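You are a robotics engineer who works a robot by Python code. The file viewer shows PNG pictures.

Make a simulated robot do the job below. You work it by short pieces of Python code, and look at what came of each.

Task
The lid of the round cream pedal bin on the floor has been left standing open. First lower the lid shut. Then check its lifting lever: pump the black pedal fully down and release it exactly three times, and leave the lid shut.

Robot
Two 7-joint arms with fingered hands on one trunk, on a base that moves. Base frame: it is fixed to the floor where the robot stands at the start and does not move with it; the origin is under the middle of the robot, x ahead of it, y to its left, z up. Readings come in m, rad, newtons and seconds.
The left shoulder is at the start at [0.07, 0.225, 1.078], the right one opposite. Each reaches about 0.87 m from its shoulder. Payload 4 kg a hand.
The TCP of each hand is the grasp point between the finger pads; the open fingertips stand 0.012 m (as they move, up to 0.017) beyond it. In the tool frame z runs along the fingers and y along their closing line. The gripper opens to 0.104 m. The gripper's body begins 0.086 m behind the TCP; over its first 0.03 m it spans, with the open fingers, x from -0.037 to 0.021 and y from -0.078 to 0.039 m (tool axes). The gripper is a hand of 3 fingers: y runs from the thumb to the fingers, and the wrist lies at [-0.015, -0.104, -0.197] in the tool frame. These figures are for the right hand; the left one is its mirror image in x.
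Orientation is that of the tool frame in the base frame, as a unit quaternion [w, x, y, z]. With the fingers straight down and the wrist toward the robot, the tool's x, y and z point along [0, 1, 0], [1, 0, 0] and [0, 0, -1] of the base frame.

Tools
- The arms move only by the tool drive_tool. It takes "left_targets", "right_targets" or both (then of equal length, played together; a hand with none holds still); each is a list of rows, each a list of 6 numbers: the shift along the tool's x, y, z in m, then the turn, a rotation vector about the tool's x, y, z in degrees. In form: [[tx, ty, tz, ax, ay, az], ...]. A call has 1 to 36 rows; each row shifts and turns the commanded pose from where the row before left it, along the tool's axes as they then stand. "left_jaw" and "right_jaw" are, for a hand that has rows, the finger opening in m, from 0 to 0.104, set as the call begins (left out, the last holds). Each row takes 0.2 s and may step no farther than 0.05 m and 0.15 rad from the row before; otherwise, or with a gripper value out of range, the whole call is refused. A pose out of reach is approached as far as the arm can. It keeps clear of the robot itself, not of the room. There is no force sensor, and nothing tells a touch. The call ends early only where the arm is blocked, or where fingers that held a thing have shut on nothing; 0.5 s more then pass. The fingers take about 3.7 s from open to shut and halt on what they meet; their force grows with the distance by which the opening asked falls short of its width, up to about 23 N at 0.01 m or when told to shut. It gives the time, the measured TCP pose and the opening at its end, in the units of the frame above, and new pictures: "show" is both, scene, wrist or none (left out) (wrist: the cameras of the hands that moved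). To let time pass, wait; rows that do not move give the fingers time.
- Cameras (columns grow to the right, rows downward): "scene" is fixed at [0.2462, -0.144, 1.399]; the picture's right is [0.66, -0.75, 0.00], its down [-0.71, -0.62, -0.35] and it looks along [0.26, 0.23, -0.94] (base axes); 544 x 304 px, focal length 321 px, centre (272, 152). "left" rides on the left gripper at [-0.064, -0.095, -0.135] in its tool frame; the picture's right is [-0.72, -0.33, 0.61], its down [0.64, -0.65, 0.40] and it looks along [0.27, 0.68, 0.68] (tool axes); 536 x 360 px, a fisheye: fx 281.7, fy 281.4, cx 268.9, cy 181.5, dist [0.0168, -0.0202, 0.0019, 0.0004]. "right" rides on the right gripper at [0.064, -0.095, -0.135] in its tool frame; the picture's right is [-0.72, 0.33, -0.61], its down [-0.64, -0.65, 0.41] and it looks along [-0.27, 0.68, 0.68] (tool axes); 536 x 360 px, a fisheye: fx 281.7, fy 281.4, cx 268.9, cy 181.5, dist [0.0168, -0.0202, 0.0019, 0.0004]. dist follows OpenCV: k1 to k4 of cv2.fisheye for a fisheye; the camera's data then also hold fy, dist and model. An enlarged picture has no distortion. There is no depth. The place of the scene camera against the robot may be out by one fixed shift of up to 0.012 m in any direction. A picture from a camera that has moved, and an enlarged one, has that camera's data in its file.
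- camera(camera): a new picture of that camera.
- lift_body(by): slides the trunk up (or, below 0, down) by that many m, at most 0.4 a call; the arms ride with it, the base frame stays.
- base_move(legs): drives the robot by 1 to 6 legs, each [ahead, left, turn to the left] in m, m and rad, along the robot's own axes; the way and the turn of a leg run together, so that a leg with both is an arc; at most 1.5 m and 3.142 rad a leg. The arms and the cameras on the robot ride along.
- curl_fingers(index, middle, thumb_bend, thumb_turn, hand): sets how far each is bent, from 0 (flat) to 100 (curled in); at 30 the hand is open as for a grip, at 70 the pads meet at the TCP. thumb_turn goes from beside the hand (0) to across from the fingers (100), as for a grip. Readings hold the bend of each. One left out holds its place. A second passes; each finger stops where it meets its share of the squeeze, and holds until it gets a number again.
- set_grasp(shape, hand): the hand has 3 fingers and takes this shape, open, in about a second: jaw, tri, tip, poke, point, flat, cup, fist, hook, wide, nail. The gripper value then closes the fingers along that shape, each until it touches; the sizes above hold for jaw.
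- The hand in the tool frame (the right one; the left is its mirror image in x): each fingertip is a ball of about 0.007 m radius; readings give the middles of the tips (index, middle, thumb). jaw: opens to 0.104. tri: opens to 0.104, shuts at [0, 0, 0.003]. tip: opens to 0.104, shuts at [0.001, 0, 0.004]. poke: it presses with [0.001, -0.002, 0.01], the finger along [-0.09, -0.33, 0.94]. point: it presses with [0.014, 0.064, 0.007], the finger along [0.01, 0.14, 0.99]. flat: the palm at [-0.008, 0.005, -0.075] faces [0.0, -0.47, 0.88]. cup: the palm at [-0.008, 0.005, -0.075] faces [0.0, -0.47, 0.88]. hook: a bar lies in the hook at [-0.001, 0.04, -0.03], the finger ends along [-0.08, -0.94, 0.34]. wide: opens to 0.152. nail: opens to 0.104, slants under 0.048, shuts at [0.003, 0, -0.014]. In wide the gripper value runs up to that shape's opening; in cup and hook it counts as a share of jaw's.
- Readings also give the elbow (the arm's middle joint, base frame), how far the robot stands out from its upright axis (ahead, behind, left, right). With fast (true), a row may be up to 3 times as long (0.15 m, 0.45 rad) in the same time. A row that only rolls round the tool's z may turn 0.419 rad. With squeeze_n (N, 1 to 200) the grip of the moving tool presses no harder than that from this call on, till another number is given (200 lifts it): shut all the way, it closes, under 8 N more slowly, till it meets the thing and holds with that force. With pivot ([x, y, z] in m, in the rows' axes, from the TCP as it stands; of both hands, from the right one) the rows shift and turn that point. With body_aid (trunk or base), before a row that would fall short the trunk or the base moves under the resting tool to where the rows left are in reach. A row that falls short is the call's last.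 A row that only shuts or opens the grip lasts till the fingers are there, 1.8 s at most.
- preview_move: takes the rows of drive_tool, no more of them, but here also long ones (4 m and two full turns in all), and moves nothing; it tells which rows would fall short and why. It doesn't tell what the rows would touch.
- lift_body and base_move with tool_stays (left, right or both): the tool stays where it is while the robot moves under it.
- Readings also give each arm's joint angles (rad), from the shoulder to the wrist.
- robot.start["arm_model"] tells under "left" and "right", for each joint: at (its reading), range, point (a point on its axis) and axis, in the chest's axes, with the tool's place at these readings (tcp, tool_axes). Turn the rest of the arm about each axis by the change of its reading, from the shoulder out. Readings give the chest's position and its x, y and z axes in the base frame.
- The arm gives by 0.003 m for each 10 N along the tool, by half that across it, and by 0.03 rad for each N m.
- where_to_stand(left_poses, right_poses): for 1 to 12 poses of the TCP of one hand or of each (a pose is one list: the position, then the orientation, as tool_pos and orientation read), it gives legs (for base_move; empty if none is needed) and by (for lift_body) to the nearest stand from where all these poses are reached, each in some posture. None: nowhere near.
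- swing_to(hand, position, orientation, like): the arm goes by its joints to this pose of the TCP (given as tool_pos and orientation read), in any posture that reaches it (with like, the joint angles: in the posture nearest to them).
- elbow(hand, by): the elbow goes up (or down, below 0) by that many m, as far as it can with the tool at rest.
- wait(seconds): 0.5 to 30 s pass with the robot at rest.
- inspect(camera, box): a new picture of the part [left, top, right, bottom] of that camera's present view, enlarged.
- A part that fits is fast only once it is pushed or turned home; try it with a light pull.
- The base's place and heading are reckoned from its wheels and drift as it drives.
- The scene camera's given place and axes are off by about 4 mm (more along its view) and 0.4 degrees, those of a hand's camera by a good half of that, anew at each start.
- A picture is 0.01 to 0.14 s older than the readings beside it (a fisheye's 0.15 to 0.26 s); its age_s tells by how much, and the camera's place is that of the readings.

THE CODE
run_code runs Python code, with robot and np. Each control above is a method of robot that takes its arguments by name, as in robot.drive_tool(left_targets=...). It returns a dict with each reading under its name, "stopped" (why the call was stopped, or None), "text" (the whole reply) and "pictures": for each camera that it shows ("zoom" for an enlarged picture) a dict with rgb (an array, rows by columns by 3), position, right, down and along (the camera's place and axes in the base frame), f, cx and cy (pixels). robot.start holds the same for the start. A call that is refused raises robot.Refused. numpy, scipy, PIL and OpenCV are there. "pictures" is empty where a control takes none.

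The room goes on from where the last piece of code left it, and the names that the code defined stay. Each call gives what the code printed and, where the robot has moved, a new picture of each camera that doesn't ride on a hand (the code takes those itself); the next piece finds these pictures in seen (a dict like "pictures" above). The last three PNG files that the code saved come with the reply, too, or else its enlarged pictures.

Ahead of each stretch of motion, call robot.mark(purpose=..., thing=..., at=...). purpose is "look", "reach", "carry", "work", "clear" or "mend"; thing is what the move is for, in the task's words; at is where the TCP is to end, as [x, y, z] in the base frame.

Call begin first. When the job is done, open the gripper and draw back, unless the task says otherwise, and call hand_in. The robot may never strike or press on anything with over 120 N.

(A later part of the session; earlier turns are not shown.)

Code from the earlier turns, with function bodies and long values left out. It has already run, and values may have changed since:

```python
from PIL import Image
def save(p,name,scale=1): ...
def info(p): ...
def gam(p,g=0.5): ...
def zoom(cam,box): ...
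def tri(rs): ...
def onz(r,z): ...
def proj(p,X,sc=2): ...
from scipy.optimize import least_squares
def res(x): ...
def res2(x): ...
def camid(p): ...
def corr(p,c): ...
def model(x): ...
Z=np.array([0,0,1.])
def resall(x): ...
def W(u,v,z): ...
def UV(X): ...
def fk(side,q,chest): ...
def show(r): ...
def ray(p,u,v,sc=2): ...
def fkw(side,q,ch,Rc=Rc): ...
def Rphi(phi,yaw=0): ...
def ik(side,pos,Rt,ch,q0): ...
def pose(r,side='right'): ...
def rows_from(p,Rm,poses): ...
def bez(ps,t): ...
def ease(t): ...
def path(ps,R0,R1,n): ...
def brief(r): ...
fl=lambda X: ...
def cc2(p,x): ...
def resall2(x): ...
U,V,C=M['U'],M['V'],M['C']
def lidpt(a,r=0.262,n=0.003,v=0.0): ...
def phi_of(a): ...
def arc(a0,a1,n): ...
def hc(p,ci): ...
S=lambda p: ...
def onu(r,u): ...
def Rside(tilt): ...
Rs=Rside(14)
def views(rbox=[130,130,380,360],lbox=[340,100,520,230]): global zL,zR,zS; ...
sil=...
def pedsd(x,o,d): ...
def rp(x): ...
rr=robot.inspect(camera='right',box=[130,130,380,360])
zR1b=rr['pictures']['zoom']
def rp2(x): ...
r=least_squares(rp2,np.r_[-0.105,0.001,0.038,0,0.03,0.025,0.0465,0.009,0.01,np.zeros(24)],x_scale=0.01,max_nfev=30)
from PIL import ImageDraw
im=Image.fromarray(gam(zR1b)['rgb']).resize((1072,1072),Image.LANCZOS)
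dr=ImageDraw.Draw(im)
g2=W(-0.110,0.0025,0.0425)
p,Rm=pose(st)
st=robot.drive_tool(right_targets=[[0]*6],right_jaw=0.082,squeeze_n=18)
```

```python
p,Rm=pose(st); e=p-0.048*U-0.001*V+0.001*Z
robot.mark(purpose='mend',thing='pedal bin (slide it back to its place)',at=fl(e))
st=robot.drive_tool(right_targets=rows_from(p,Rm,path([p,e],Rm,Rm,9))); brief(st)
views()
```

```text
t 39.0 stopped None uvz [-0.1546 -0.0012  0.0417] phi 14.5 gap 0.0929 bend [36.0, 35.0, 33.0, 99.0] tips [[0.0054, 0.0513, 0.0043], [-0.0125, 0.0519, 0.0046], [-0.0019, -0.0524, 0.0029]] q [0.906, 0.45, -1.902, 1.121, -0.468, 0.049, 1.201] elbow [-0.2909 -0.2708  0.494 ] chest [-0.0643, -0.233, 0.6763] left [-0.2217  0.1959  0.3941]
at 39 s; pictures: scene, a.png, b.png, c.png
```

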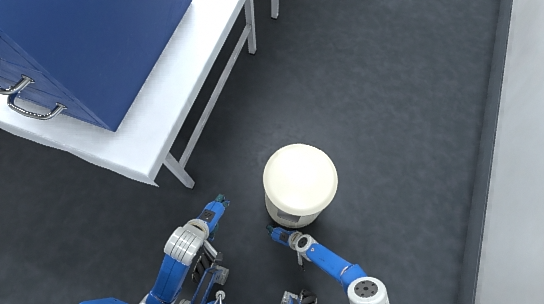

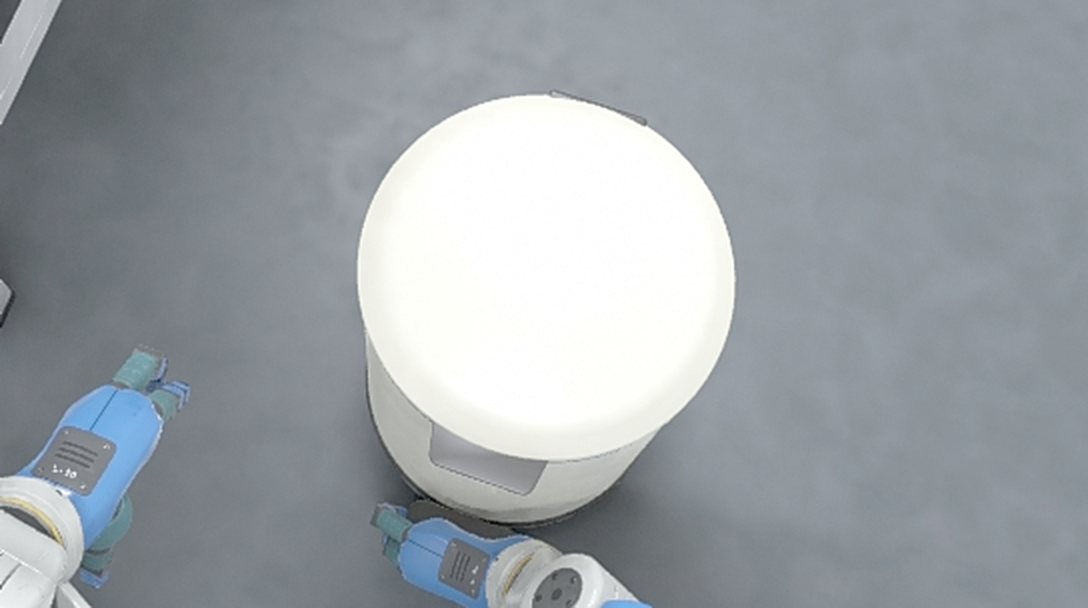

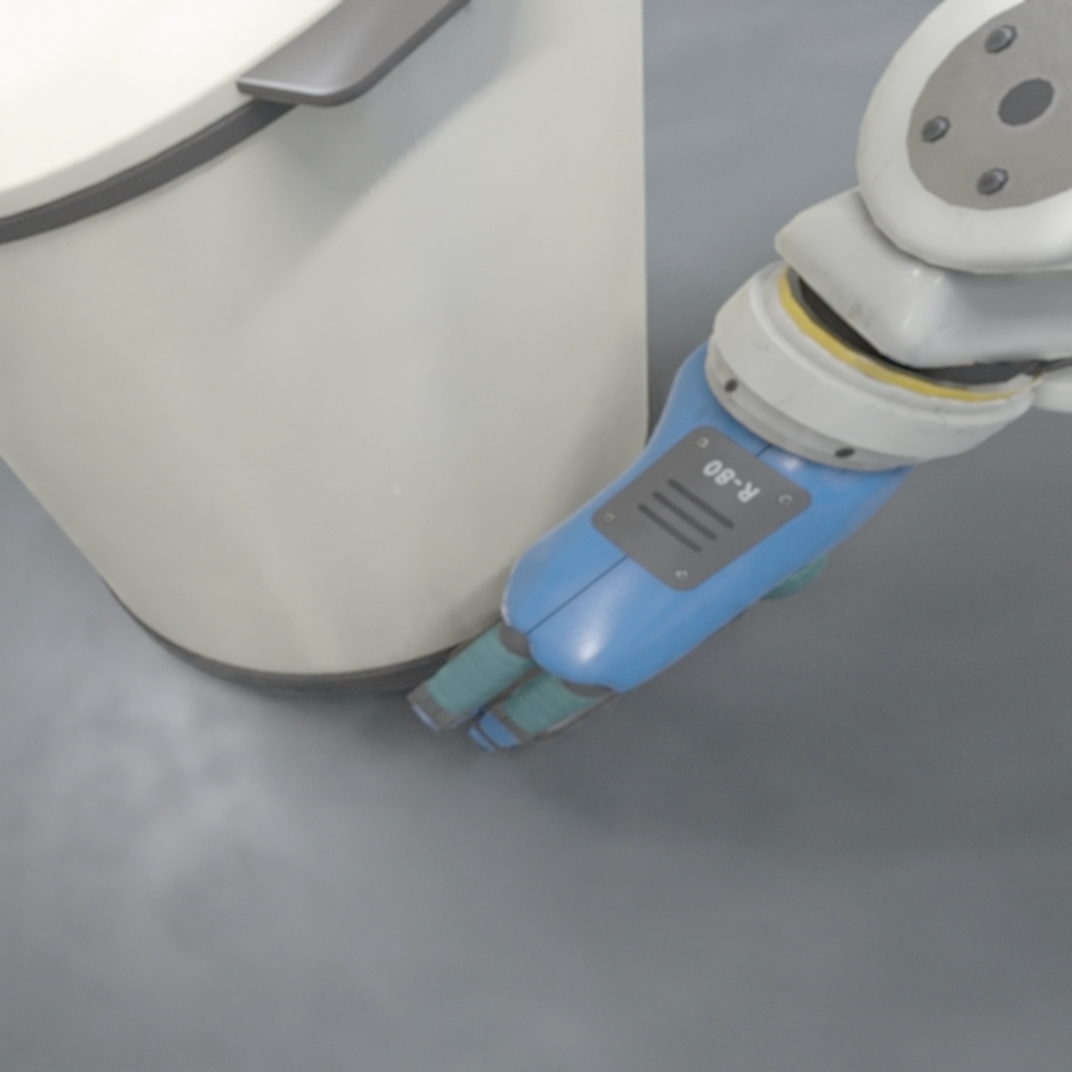

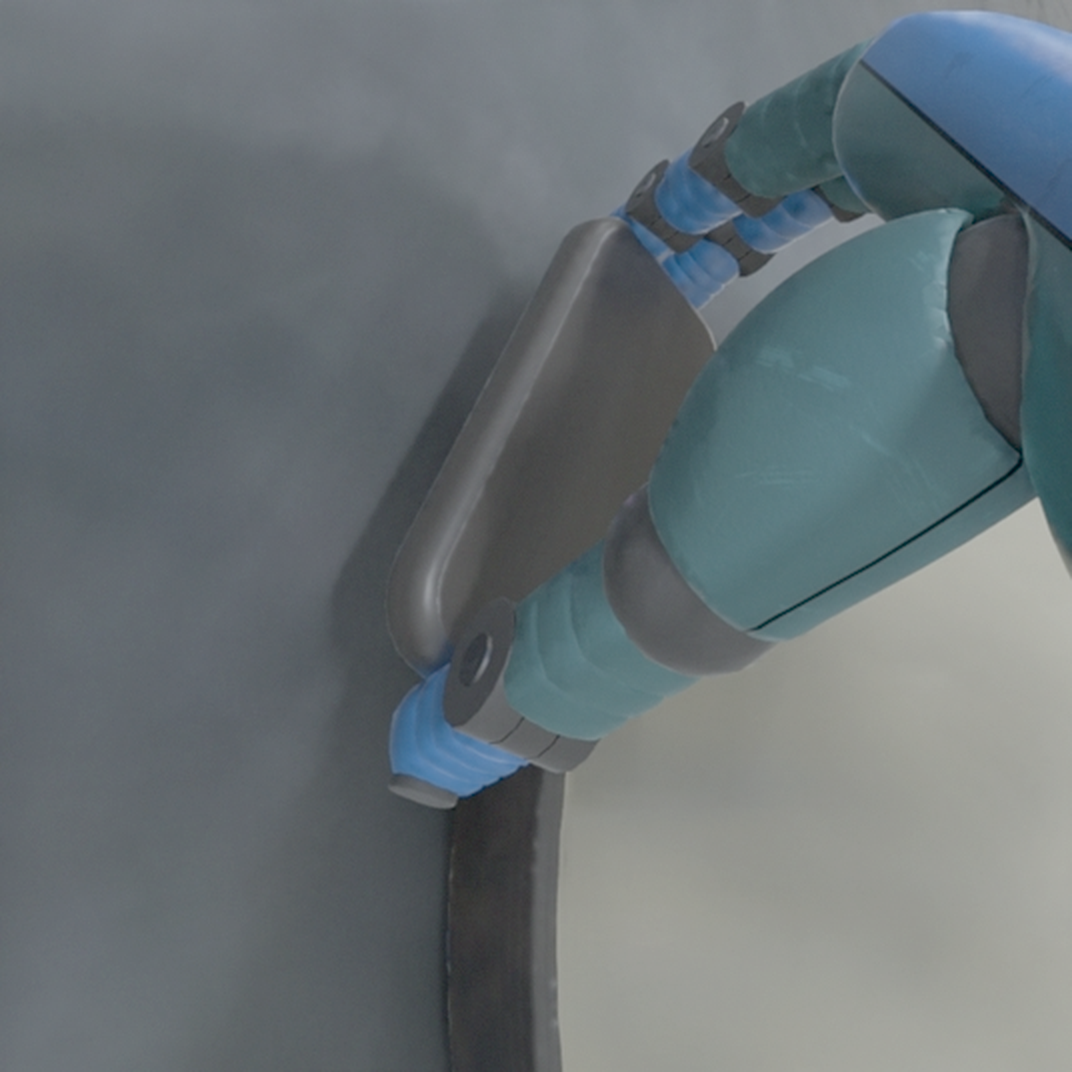

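```python
ps=np.array([UV(onz(ray(S(zS),*q),0.352)) for q in [(357,270),(380,187),(450,118),(530,94),(690,158),(735,280),(710,375),(635,444),(570,460),(400,394)]])
print(least_squares(lambda x:np.hypot(ps[:,0]-x[0],ps[:,1]-x[1])-x[2],[0,0,.12]).x)
robot.mark(purpose='mend',thing='pedal bin (let go)',at=fl(W(-0.157,0,0.064)))
p,Rm=pose(st)
up=p+Z*0.024
st=robot.drive_tool(right_targets=rows_from(p,Rm,[(p,Rm)]*3+path([p,up],Rm,Rm,3)),right_jaw=0.104,squeeze_n=200); brief(st)
assert st['stopped'] is None
p,Rm=pose(st); assert p[2]>0.062
hov=W(-0.156,0.0,0.068)
robot.mark(purpose='reach',thing='black pedal',at=fl(hov))
st=robot.drive_tool(right_targets=rows_from(p,Rm,path([p,hov],Rm,Rs,6)),right_jaw=0.0); brief(st)
```

```text
[0.0046 0.0001 0.1266]
t 45.5 stopped None uvz [-0.1574  0.0001  0.0671] phi 14.1 gap 0.0981 bend [31.0, 30.0, 33.0, 98.0] tips [[0.0061, 0.0568, 0.003], [-0.0101, 0.0585, 0.0041], [-0.0007, -0.0598, 0.0022]] q [0.984, 0.497, -1.96, 1.25, -0.429, -0.002, 1.236] elbow [-0.2787 -0.281   0.5202] chest [-0.0644, -0.233, 0.6763] left [-0.2217  0.1959  0.3941]
t 52.0 stopped None uvz [-0.1563  0.0006  0.0681] phi 14.1 gap 0.0166 bend [38.0, 72.0, 71.0, 100.0] tips [[0.0061, 0.0477, 0.0041], [-0.0098, 0.0007, 0.0031], [0.0018, 0.0003, 0.002]] q [0.988, 0.497, -1.958, 1.246, -0.428, 0.002, 1.236] elbow [-0.2802 -0.2768  0.5202] chest [-0.0645, -0.2331, 0.6763] left [-0.2217  0.1959  0.3941]
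at 52 s; pictures: scene
```

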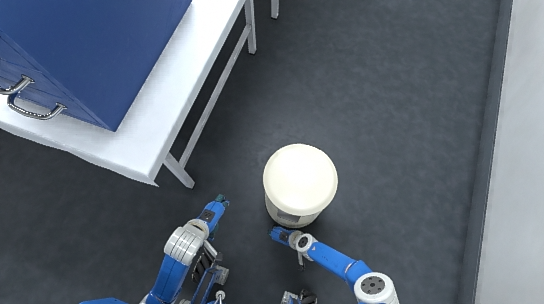

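```python
views()
zR_up,zL_up,zS_up=zR,zL,zS
```

```text
at 53 s; pictures: a.png, b.png, c.png
```

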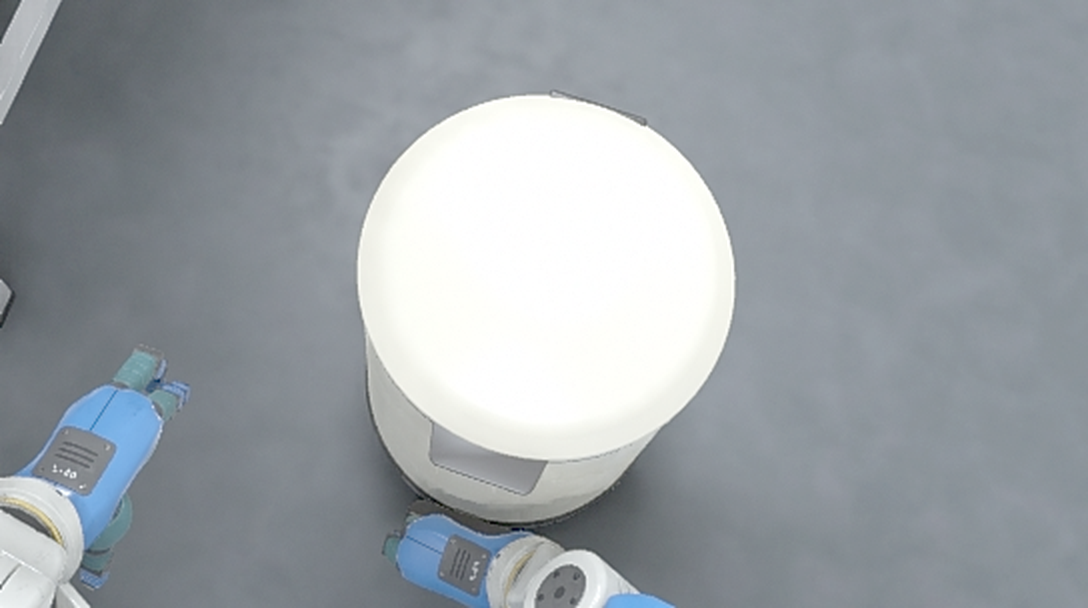

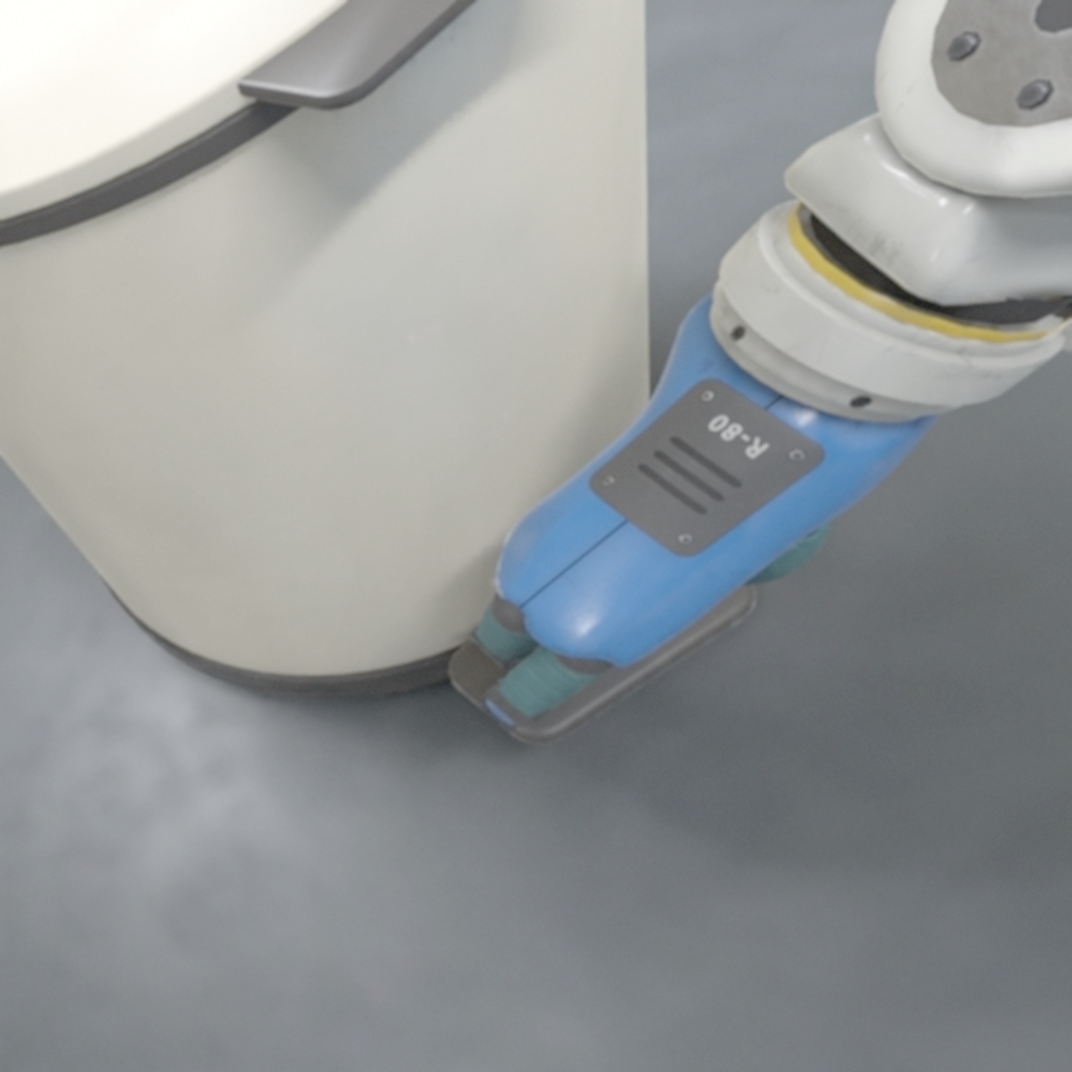

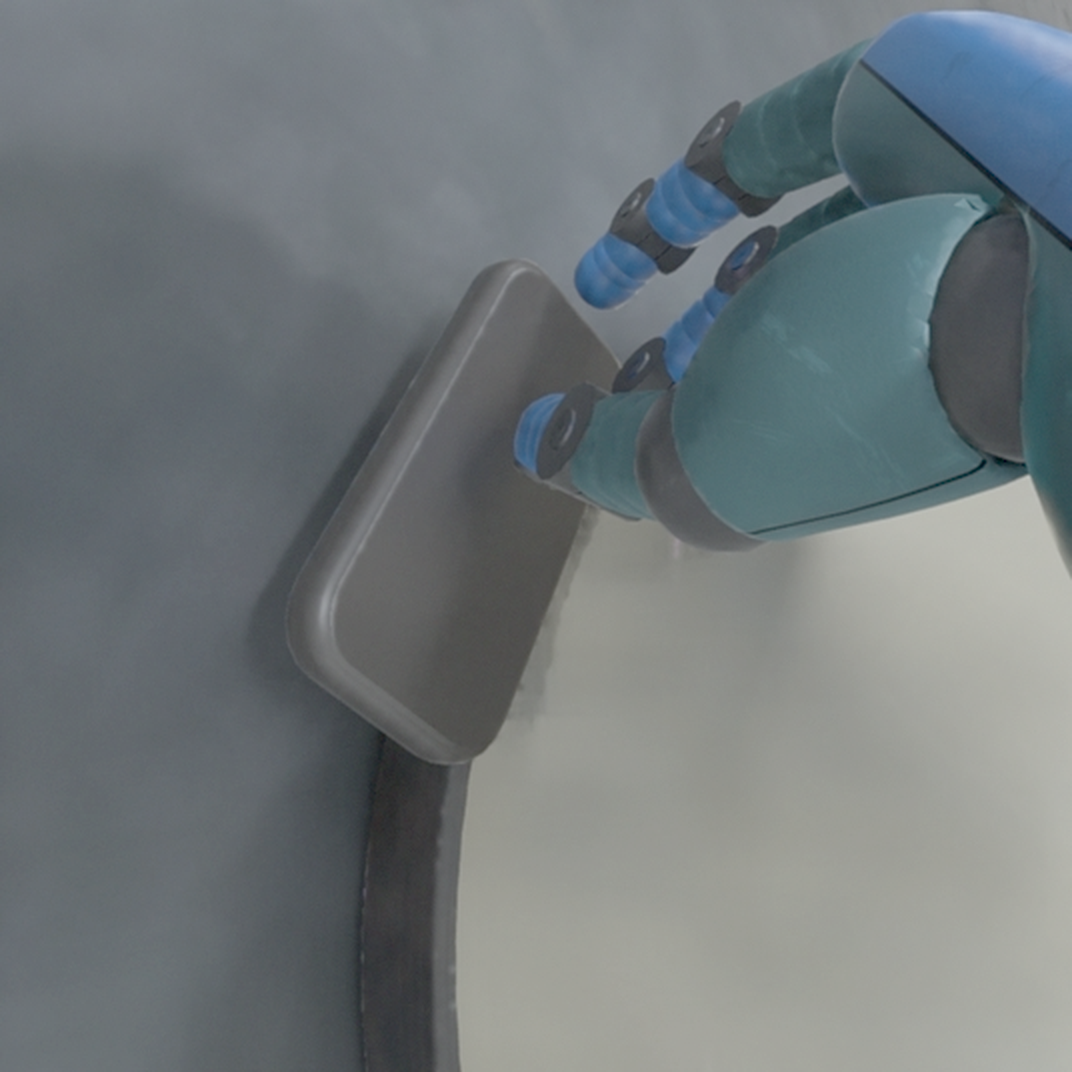

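```python
st=robot.curl_fingers(index=70,hand='right'); brief(st)
views()
zR_up,zL_up,zS_up=zR,zL,zS
```

```text
t 54.7 stopped None uvz [-0.1562  0.0003  0.068 ] phi 14.1 gap 0.0 bend [69.0, 71.0, 70.0, 100.0] tips [[0.0062, 0.0079, 0.0043], [-0.0109, 0.0024, 0.004], [0.0012, -0.0049, 0.0025]] q [0.986, 0.499, -1.958, 1.246, -0.429, 0.003, 1.234] elbow [-0.2759 -0.2776  0.5208] chest [-0.0644, -0.2331, 0.6763] left [-0.2217  0.1959  0.3941]
at 55 s; pictures: scene, a.png, b.png, c.png
```

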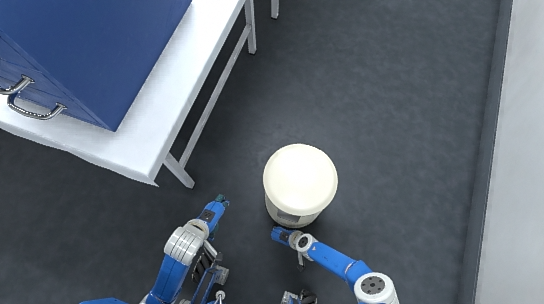

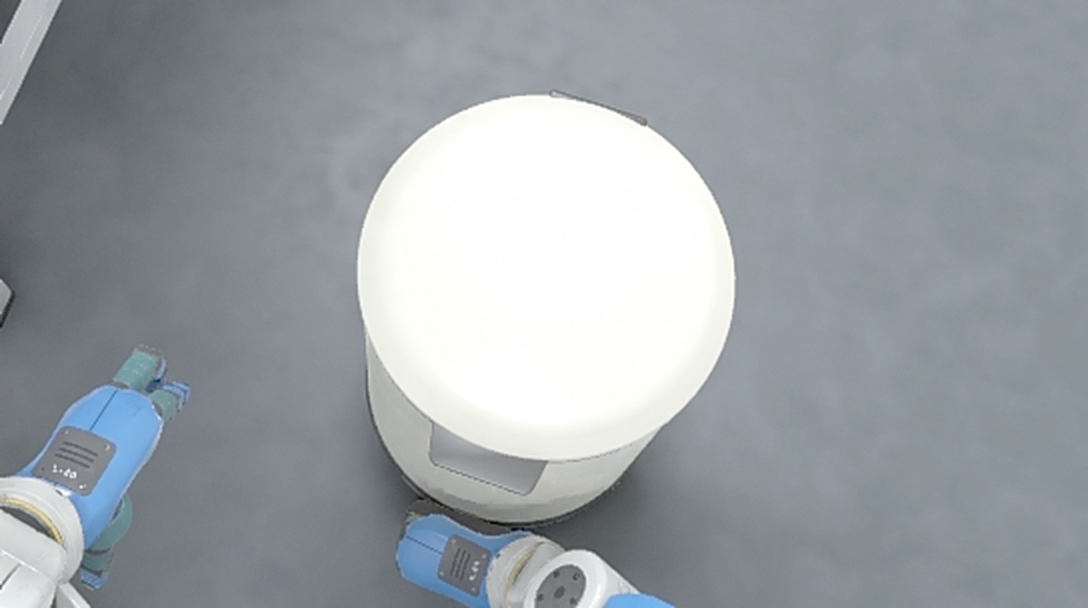

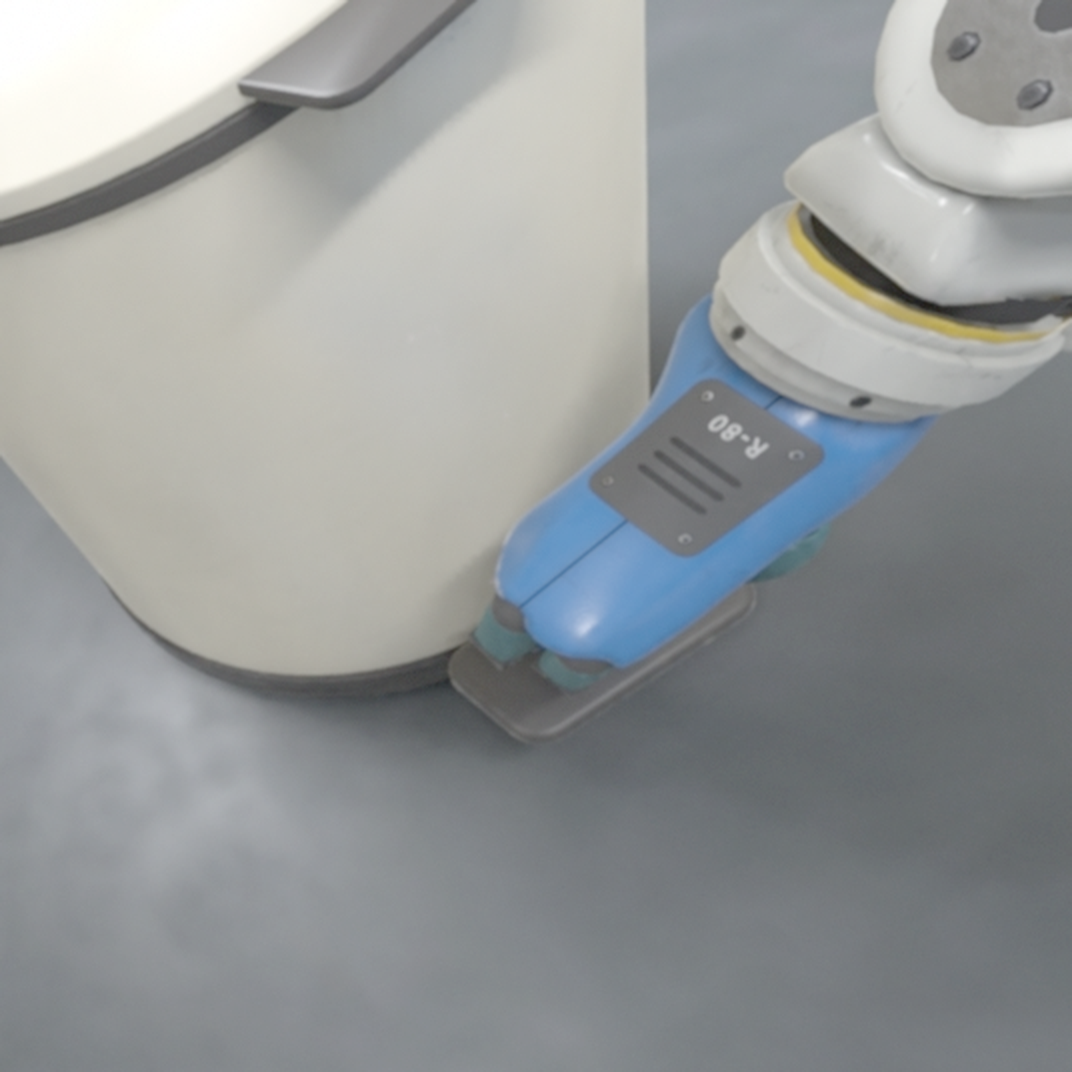

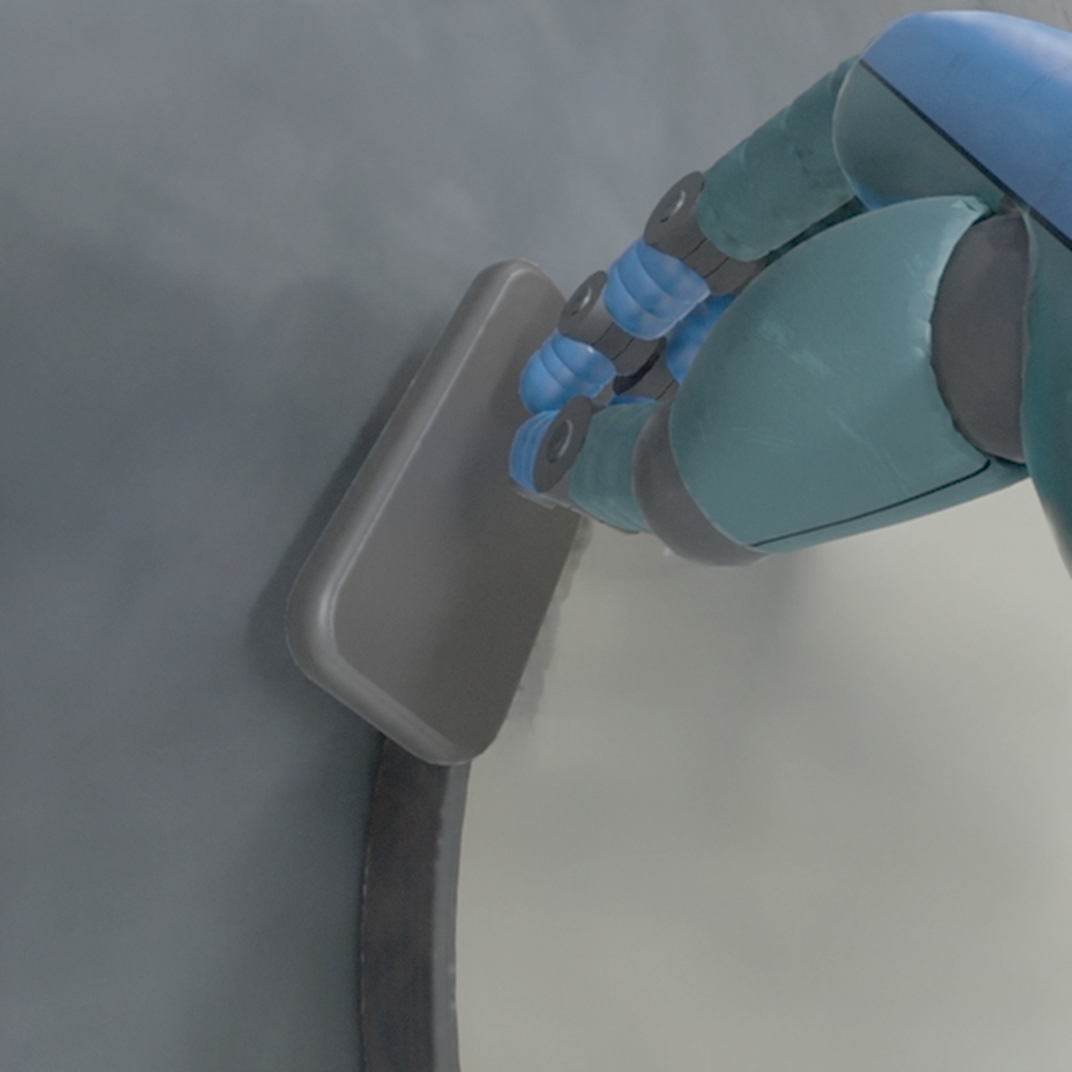

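```python
p0,R0m=pose(st); dn=R0m.T@(-Z)
zcmd=p0[2]
def zrows(zs):
    global zcmd
    rows=[]
    for z_ in zs: rows.append(fl(np.r_[dn*(zcmd-z_),0,0,0])); zcmd=z_
    return rows
def views2():
    global zR,zL,zS
    zR=zoom('right',[130,130,380,360]); zL=robot.camera(camera='left')['pictures']['left']; zS=zoom('scene',[230,90,390,250])
    save(gam(zS,0.6),'a.png',2);save(gam(zL,0.6),'b.png',2);save(gam(zR,0.5),'c.png',2)
robot.mark(purpose='work',thing='black pedal (press 1 of 3)',at=fl(W(-0.156,0,0.032)))
st=robot.drive_tool(right_targets=zrows([0.064,0.059,0.055,0.052,0.049,0.046,0.043,0.040,0.038])); brief(st)
views2()
```

```text
t 57.0 stopped None uvz [-0.1572  0.0015  0.0415] phi 14.0 gap 0.0 bend [70.0, 71.0, 70.0, 100.0] tips [[0.0047, 0.007, 0.0044], [-0.0108, 0.003, 0.0043], [-0.0003, -0.0063, 0.0027]] q [0.885, 0.452, -1.869, 1.108, -0.464, 0.077, 1.173] elbow [-0.2952 -0.2737  0.49  ] chest [-0.0659, -0.2331, 0.6769] left [-0.2221  0.1959  0.3944]
at 57 s; pictures: scene, a.png, b.png, c.png
```

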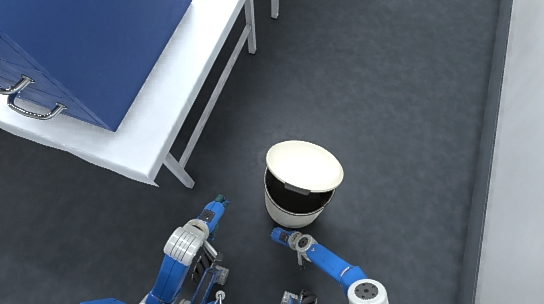

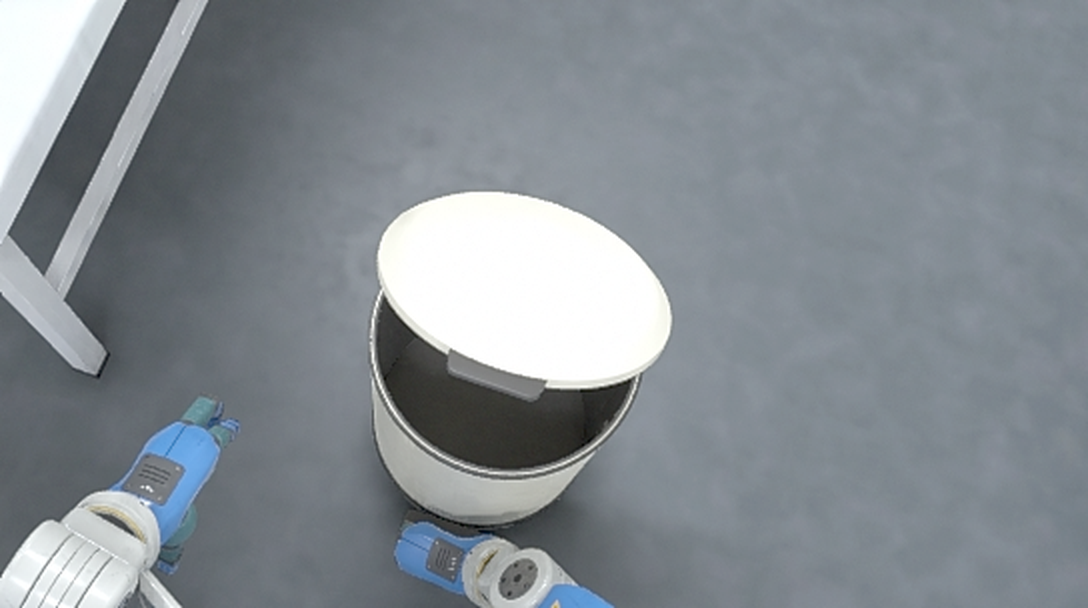

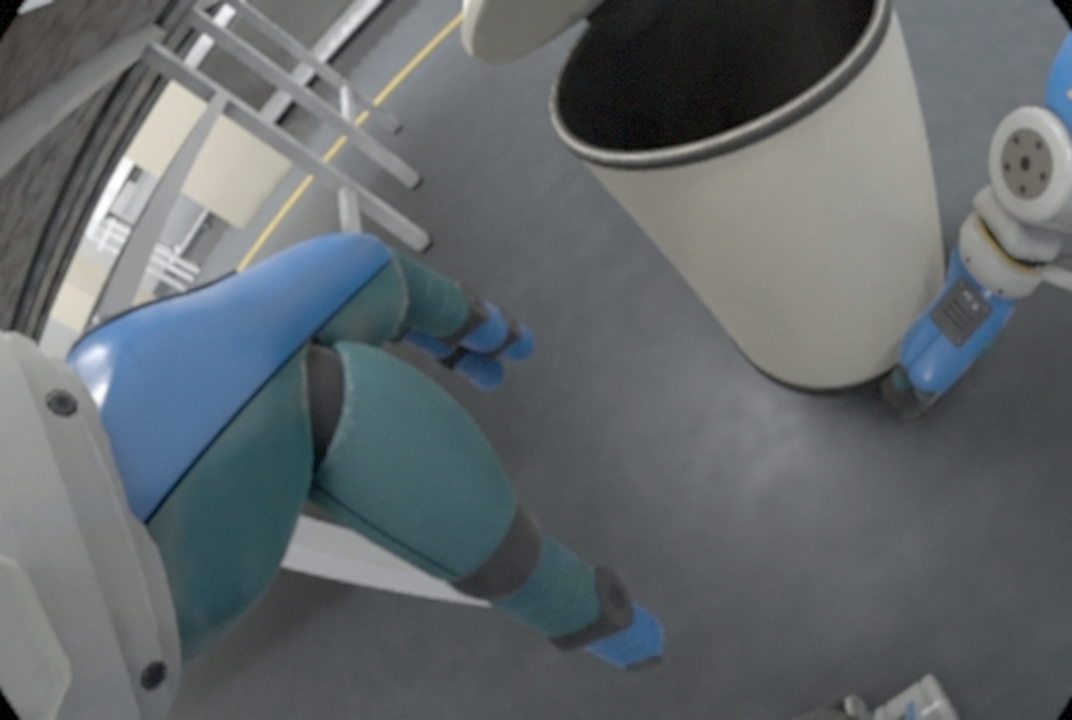

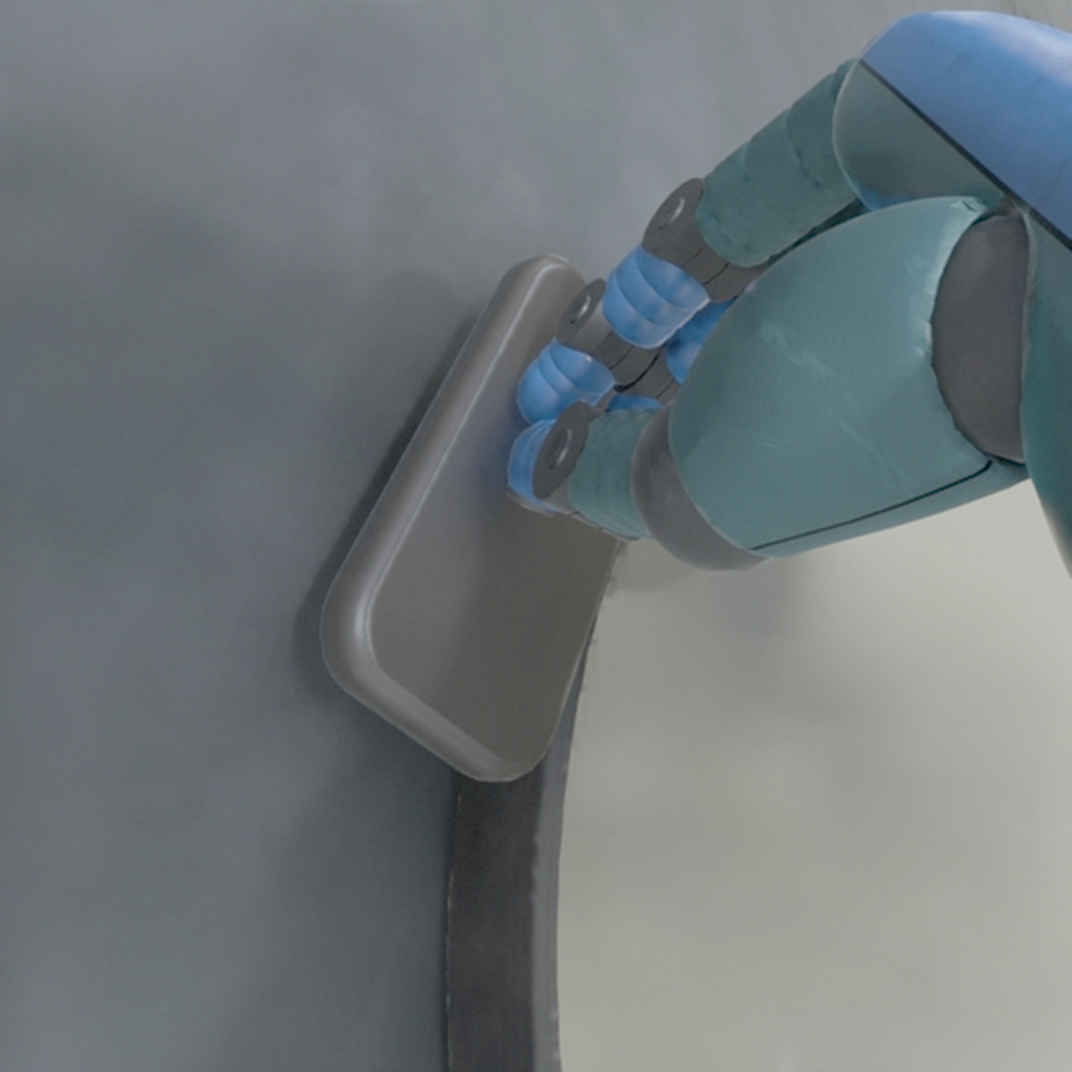

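```python
def lidang(p_,q,du=0.0046):
    a=np.arange(-2,100,0.1); pr=np.array([proj(S(p_),lidpt(x,r=0.271)+du*U) for x in a]); d=np.linalg.norm(pr-q,axis=1); return round(a[d.argmin()],1),round(d.min(),1)
print(lidang(zS,(492,387)))
st=robot.drive_tool(right_targets=zrows([0.036,0.0335,0.031,0.029])); brief(st)
views2()
```

```text
(np.float64(36.7), np.float64(1.8))
t 58.4 stopped None uvz [-0.1553  0.0003  0.0332] phi 14.2 gap 0.0005 bend [70.0, 71.0, 70.0, 100.0] tips [[0.0069, 0.0077, 0.0046], [-0.0108, 0.003, 0.0043], [-0.0003, -0.0063, 0.0027]] q [0.859, 0.431, -1.847, 1.059, -0.473, 0.096, 1.154] elbow [-0.3034 -0.268   0.4816] chest [-0.0656, -0.233, 0.6769] left [-0.222   0.1959  0.3944]
at 58 s; pictures: scene, a.png, b.png, c.png
```

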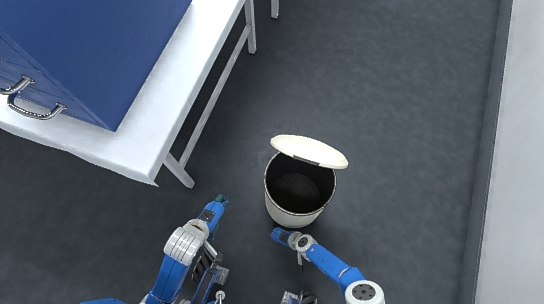

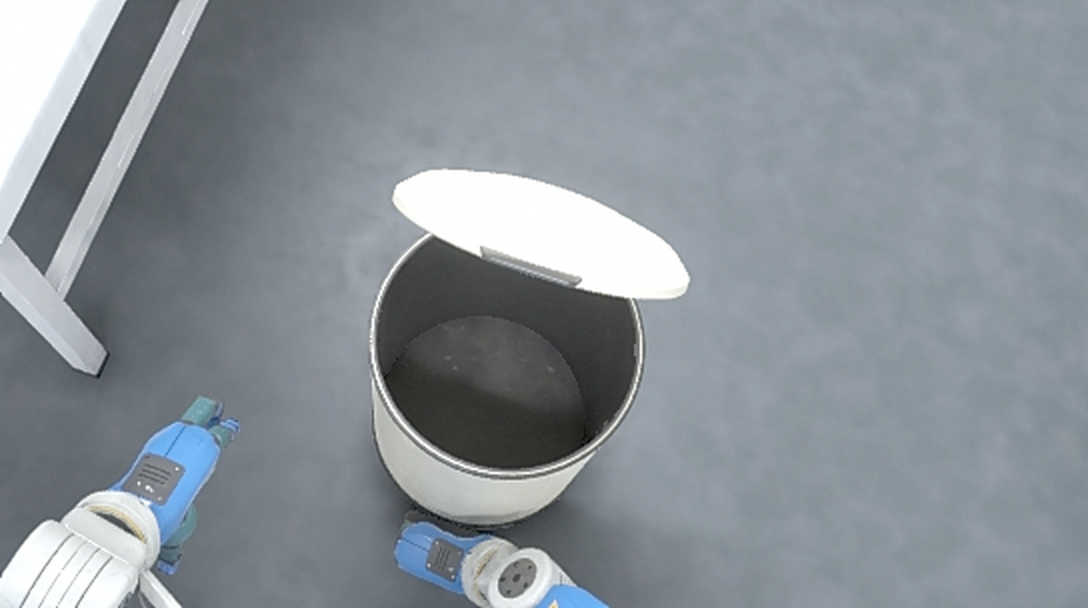

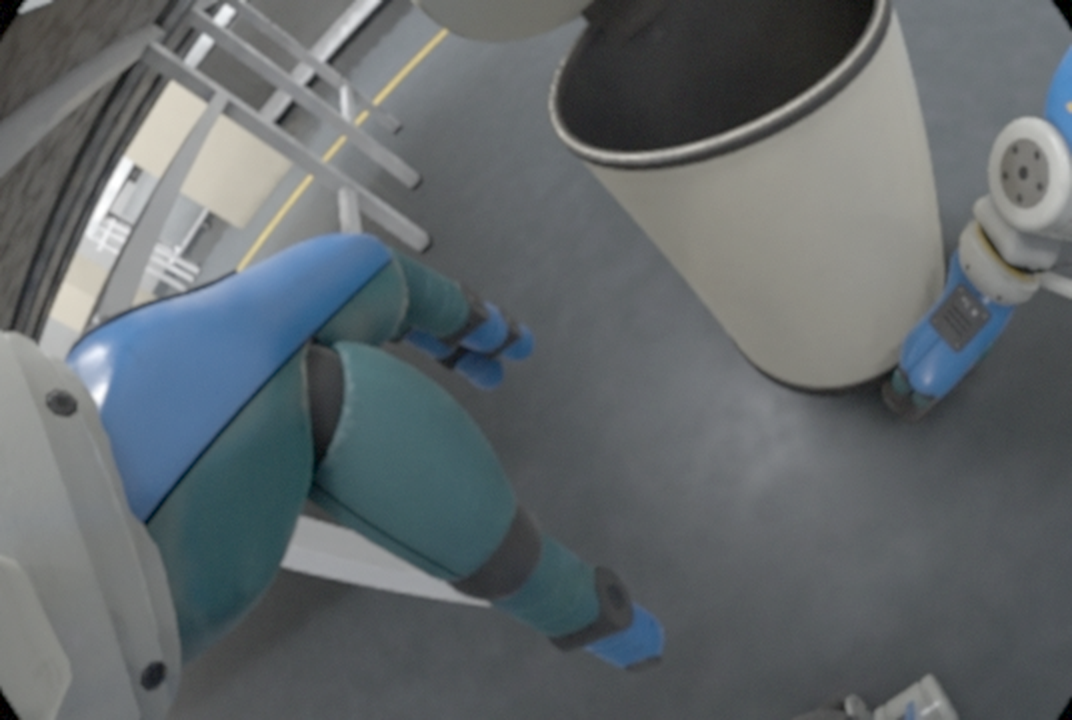

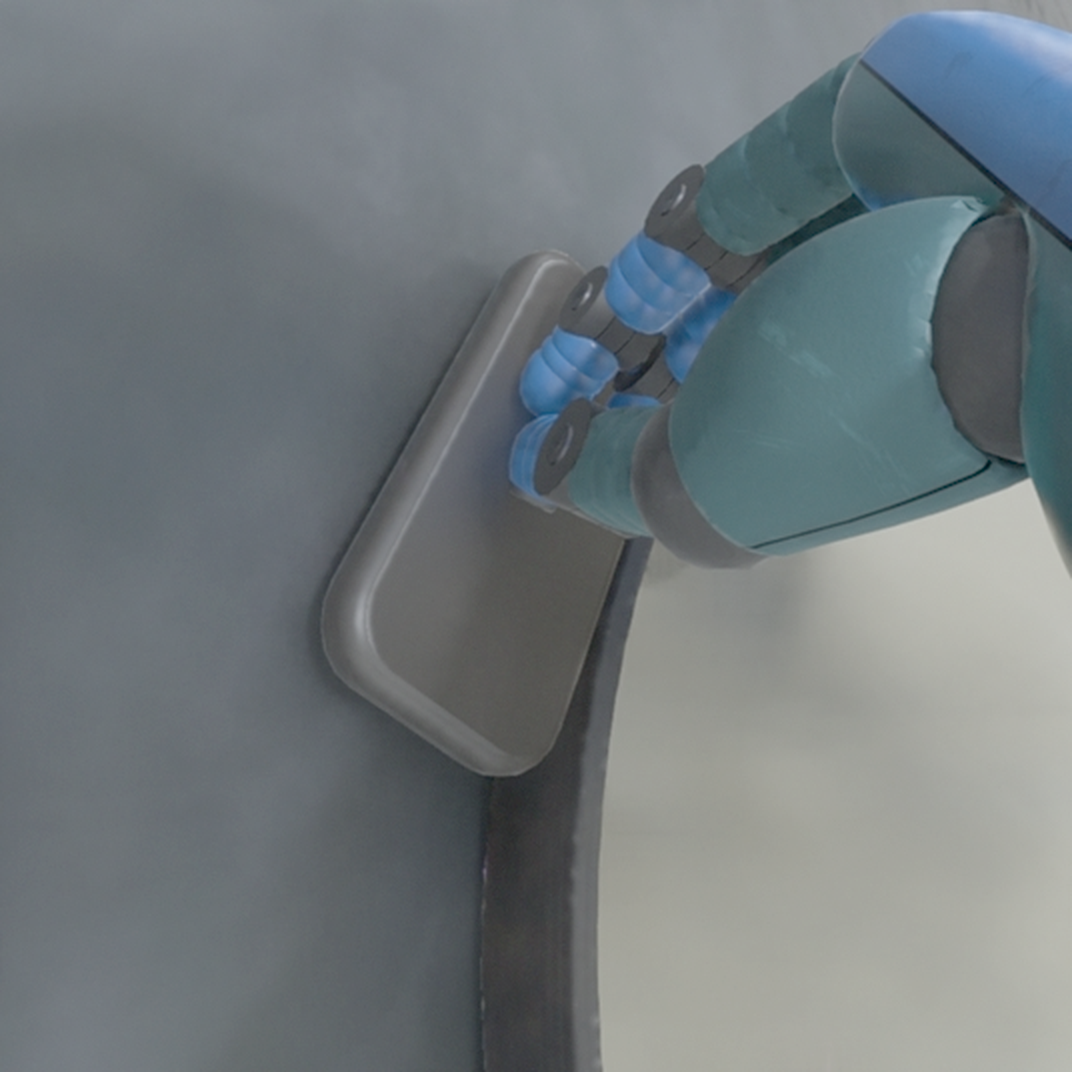

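```python
print(lidang(zS,(529,272)))
st=robot.drive_tool(right_targets=zrows([0.0275,0.0255,0.024])); brief(st)
views2()
```

```text
(np.float64(57.3), np.float64(0.0))
t 59.6 stopped None uvz [-0.1575  0.0018  0.0289] phi 14.1 gap 0.0017 bend [70.0, 71.0, 70.0, 100.0] tips [[0.0079, 0.0083, 0.0037], [-0.0108, 0.003, 0.0043], [-0.0003, -0.0063, 0.0027]] q [0.841, 0.419, -1.831, 1.031, -0.476, 0.11, 1.141] elbow [-0.3087 -0.2639  0.4784] chest [-0.0656, -0.233, 0.677] left [-0.222   0.1959  0.3945]
at 60 s; pictures: scene, a.png, b.png, c.png
```

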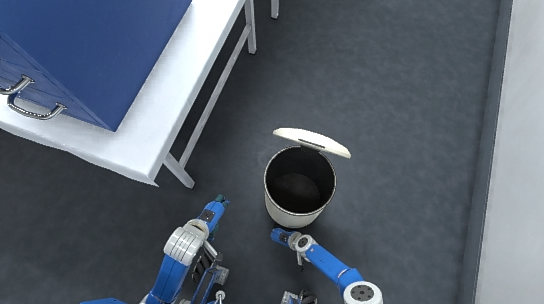

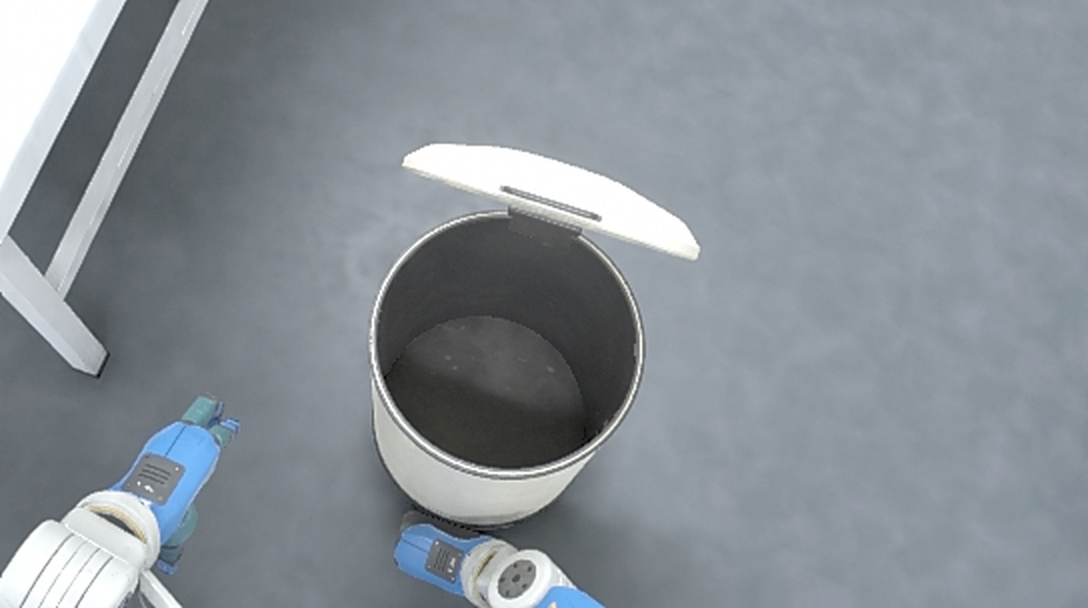

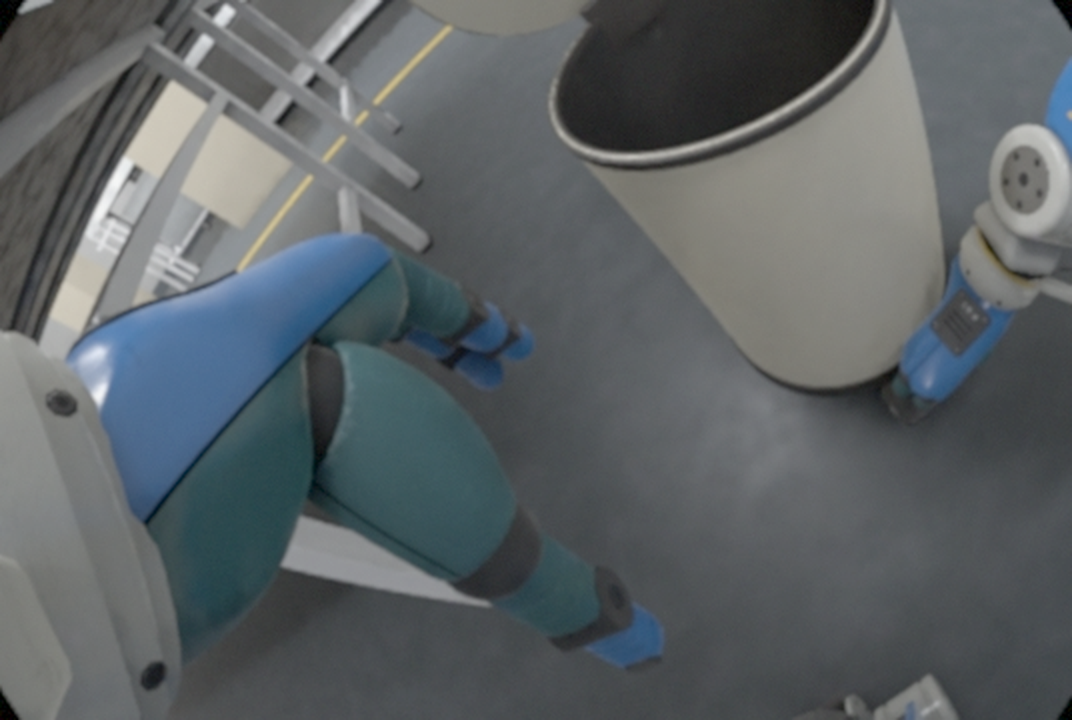

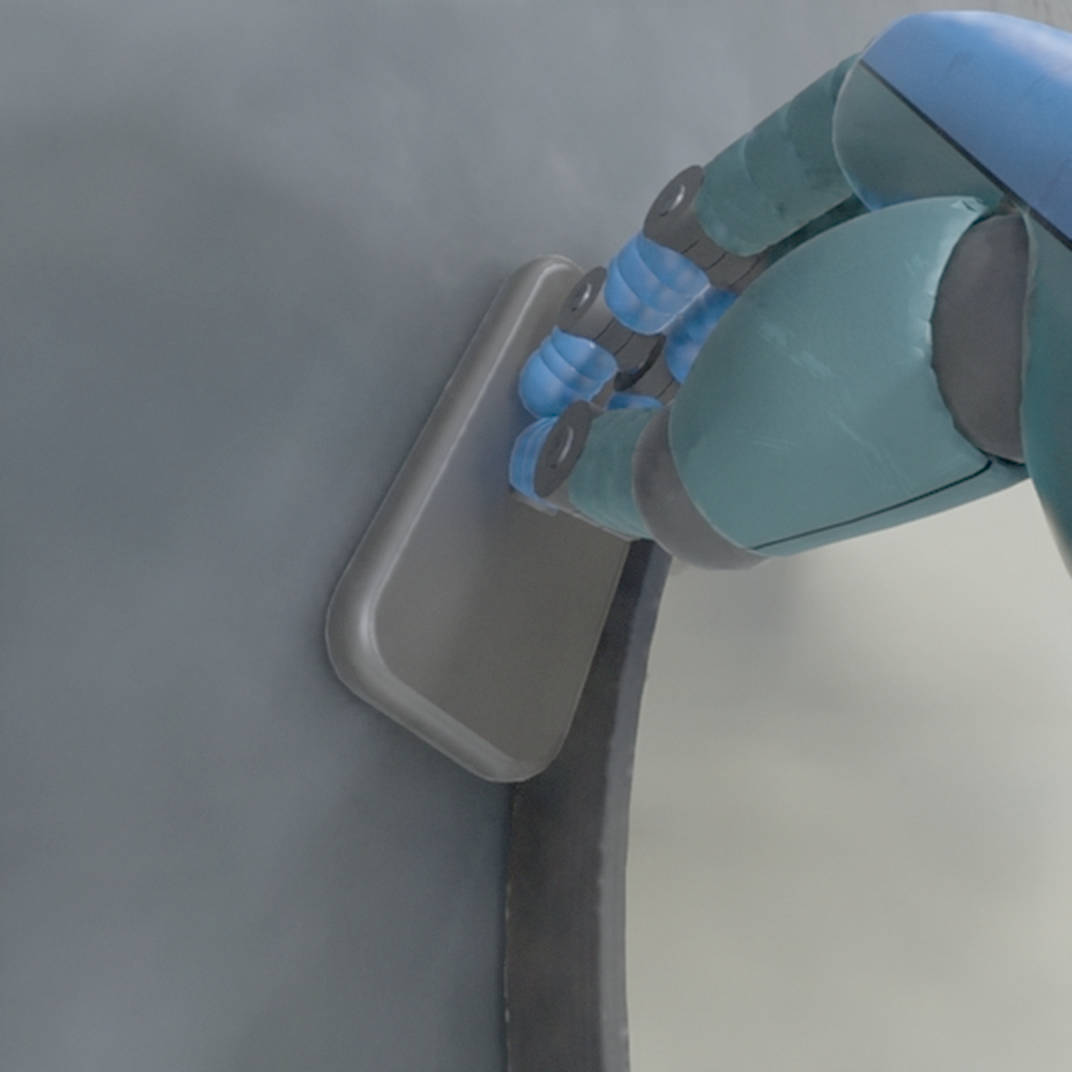

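```python
print(lidang(zS,(551,203)))
zS_prev=zS
st=robot.drive_tool(right_targets=zrows([0.0227,0.0213,0.020])); brief(st)
views2()
```

```text
(np.float64(68.2), np.float64(1.4))
t 60.7 stopped None uvz [-0.1571  0.0004  0.0264] phi 13.9 gap 0.0001 bend [70.0, 71.0, 70.0, 100.0] tips [[0.0071, 0.0077, 0.0027], [-0.0108, 0.003, 0.0043], [0.0005, -0.0048, 0.0033]] q [0.838, 0.414, -1.831, 1.025, -0.476, 0.113, 1.141] elbow [-0.3075 -0.2637  0.4765] chest [-0.0664, -0.2332, 0.6771] left [-0.2223  0.1959  0.3947]
at 61 s; pictures: scene, a.png, b.png, c.png
```

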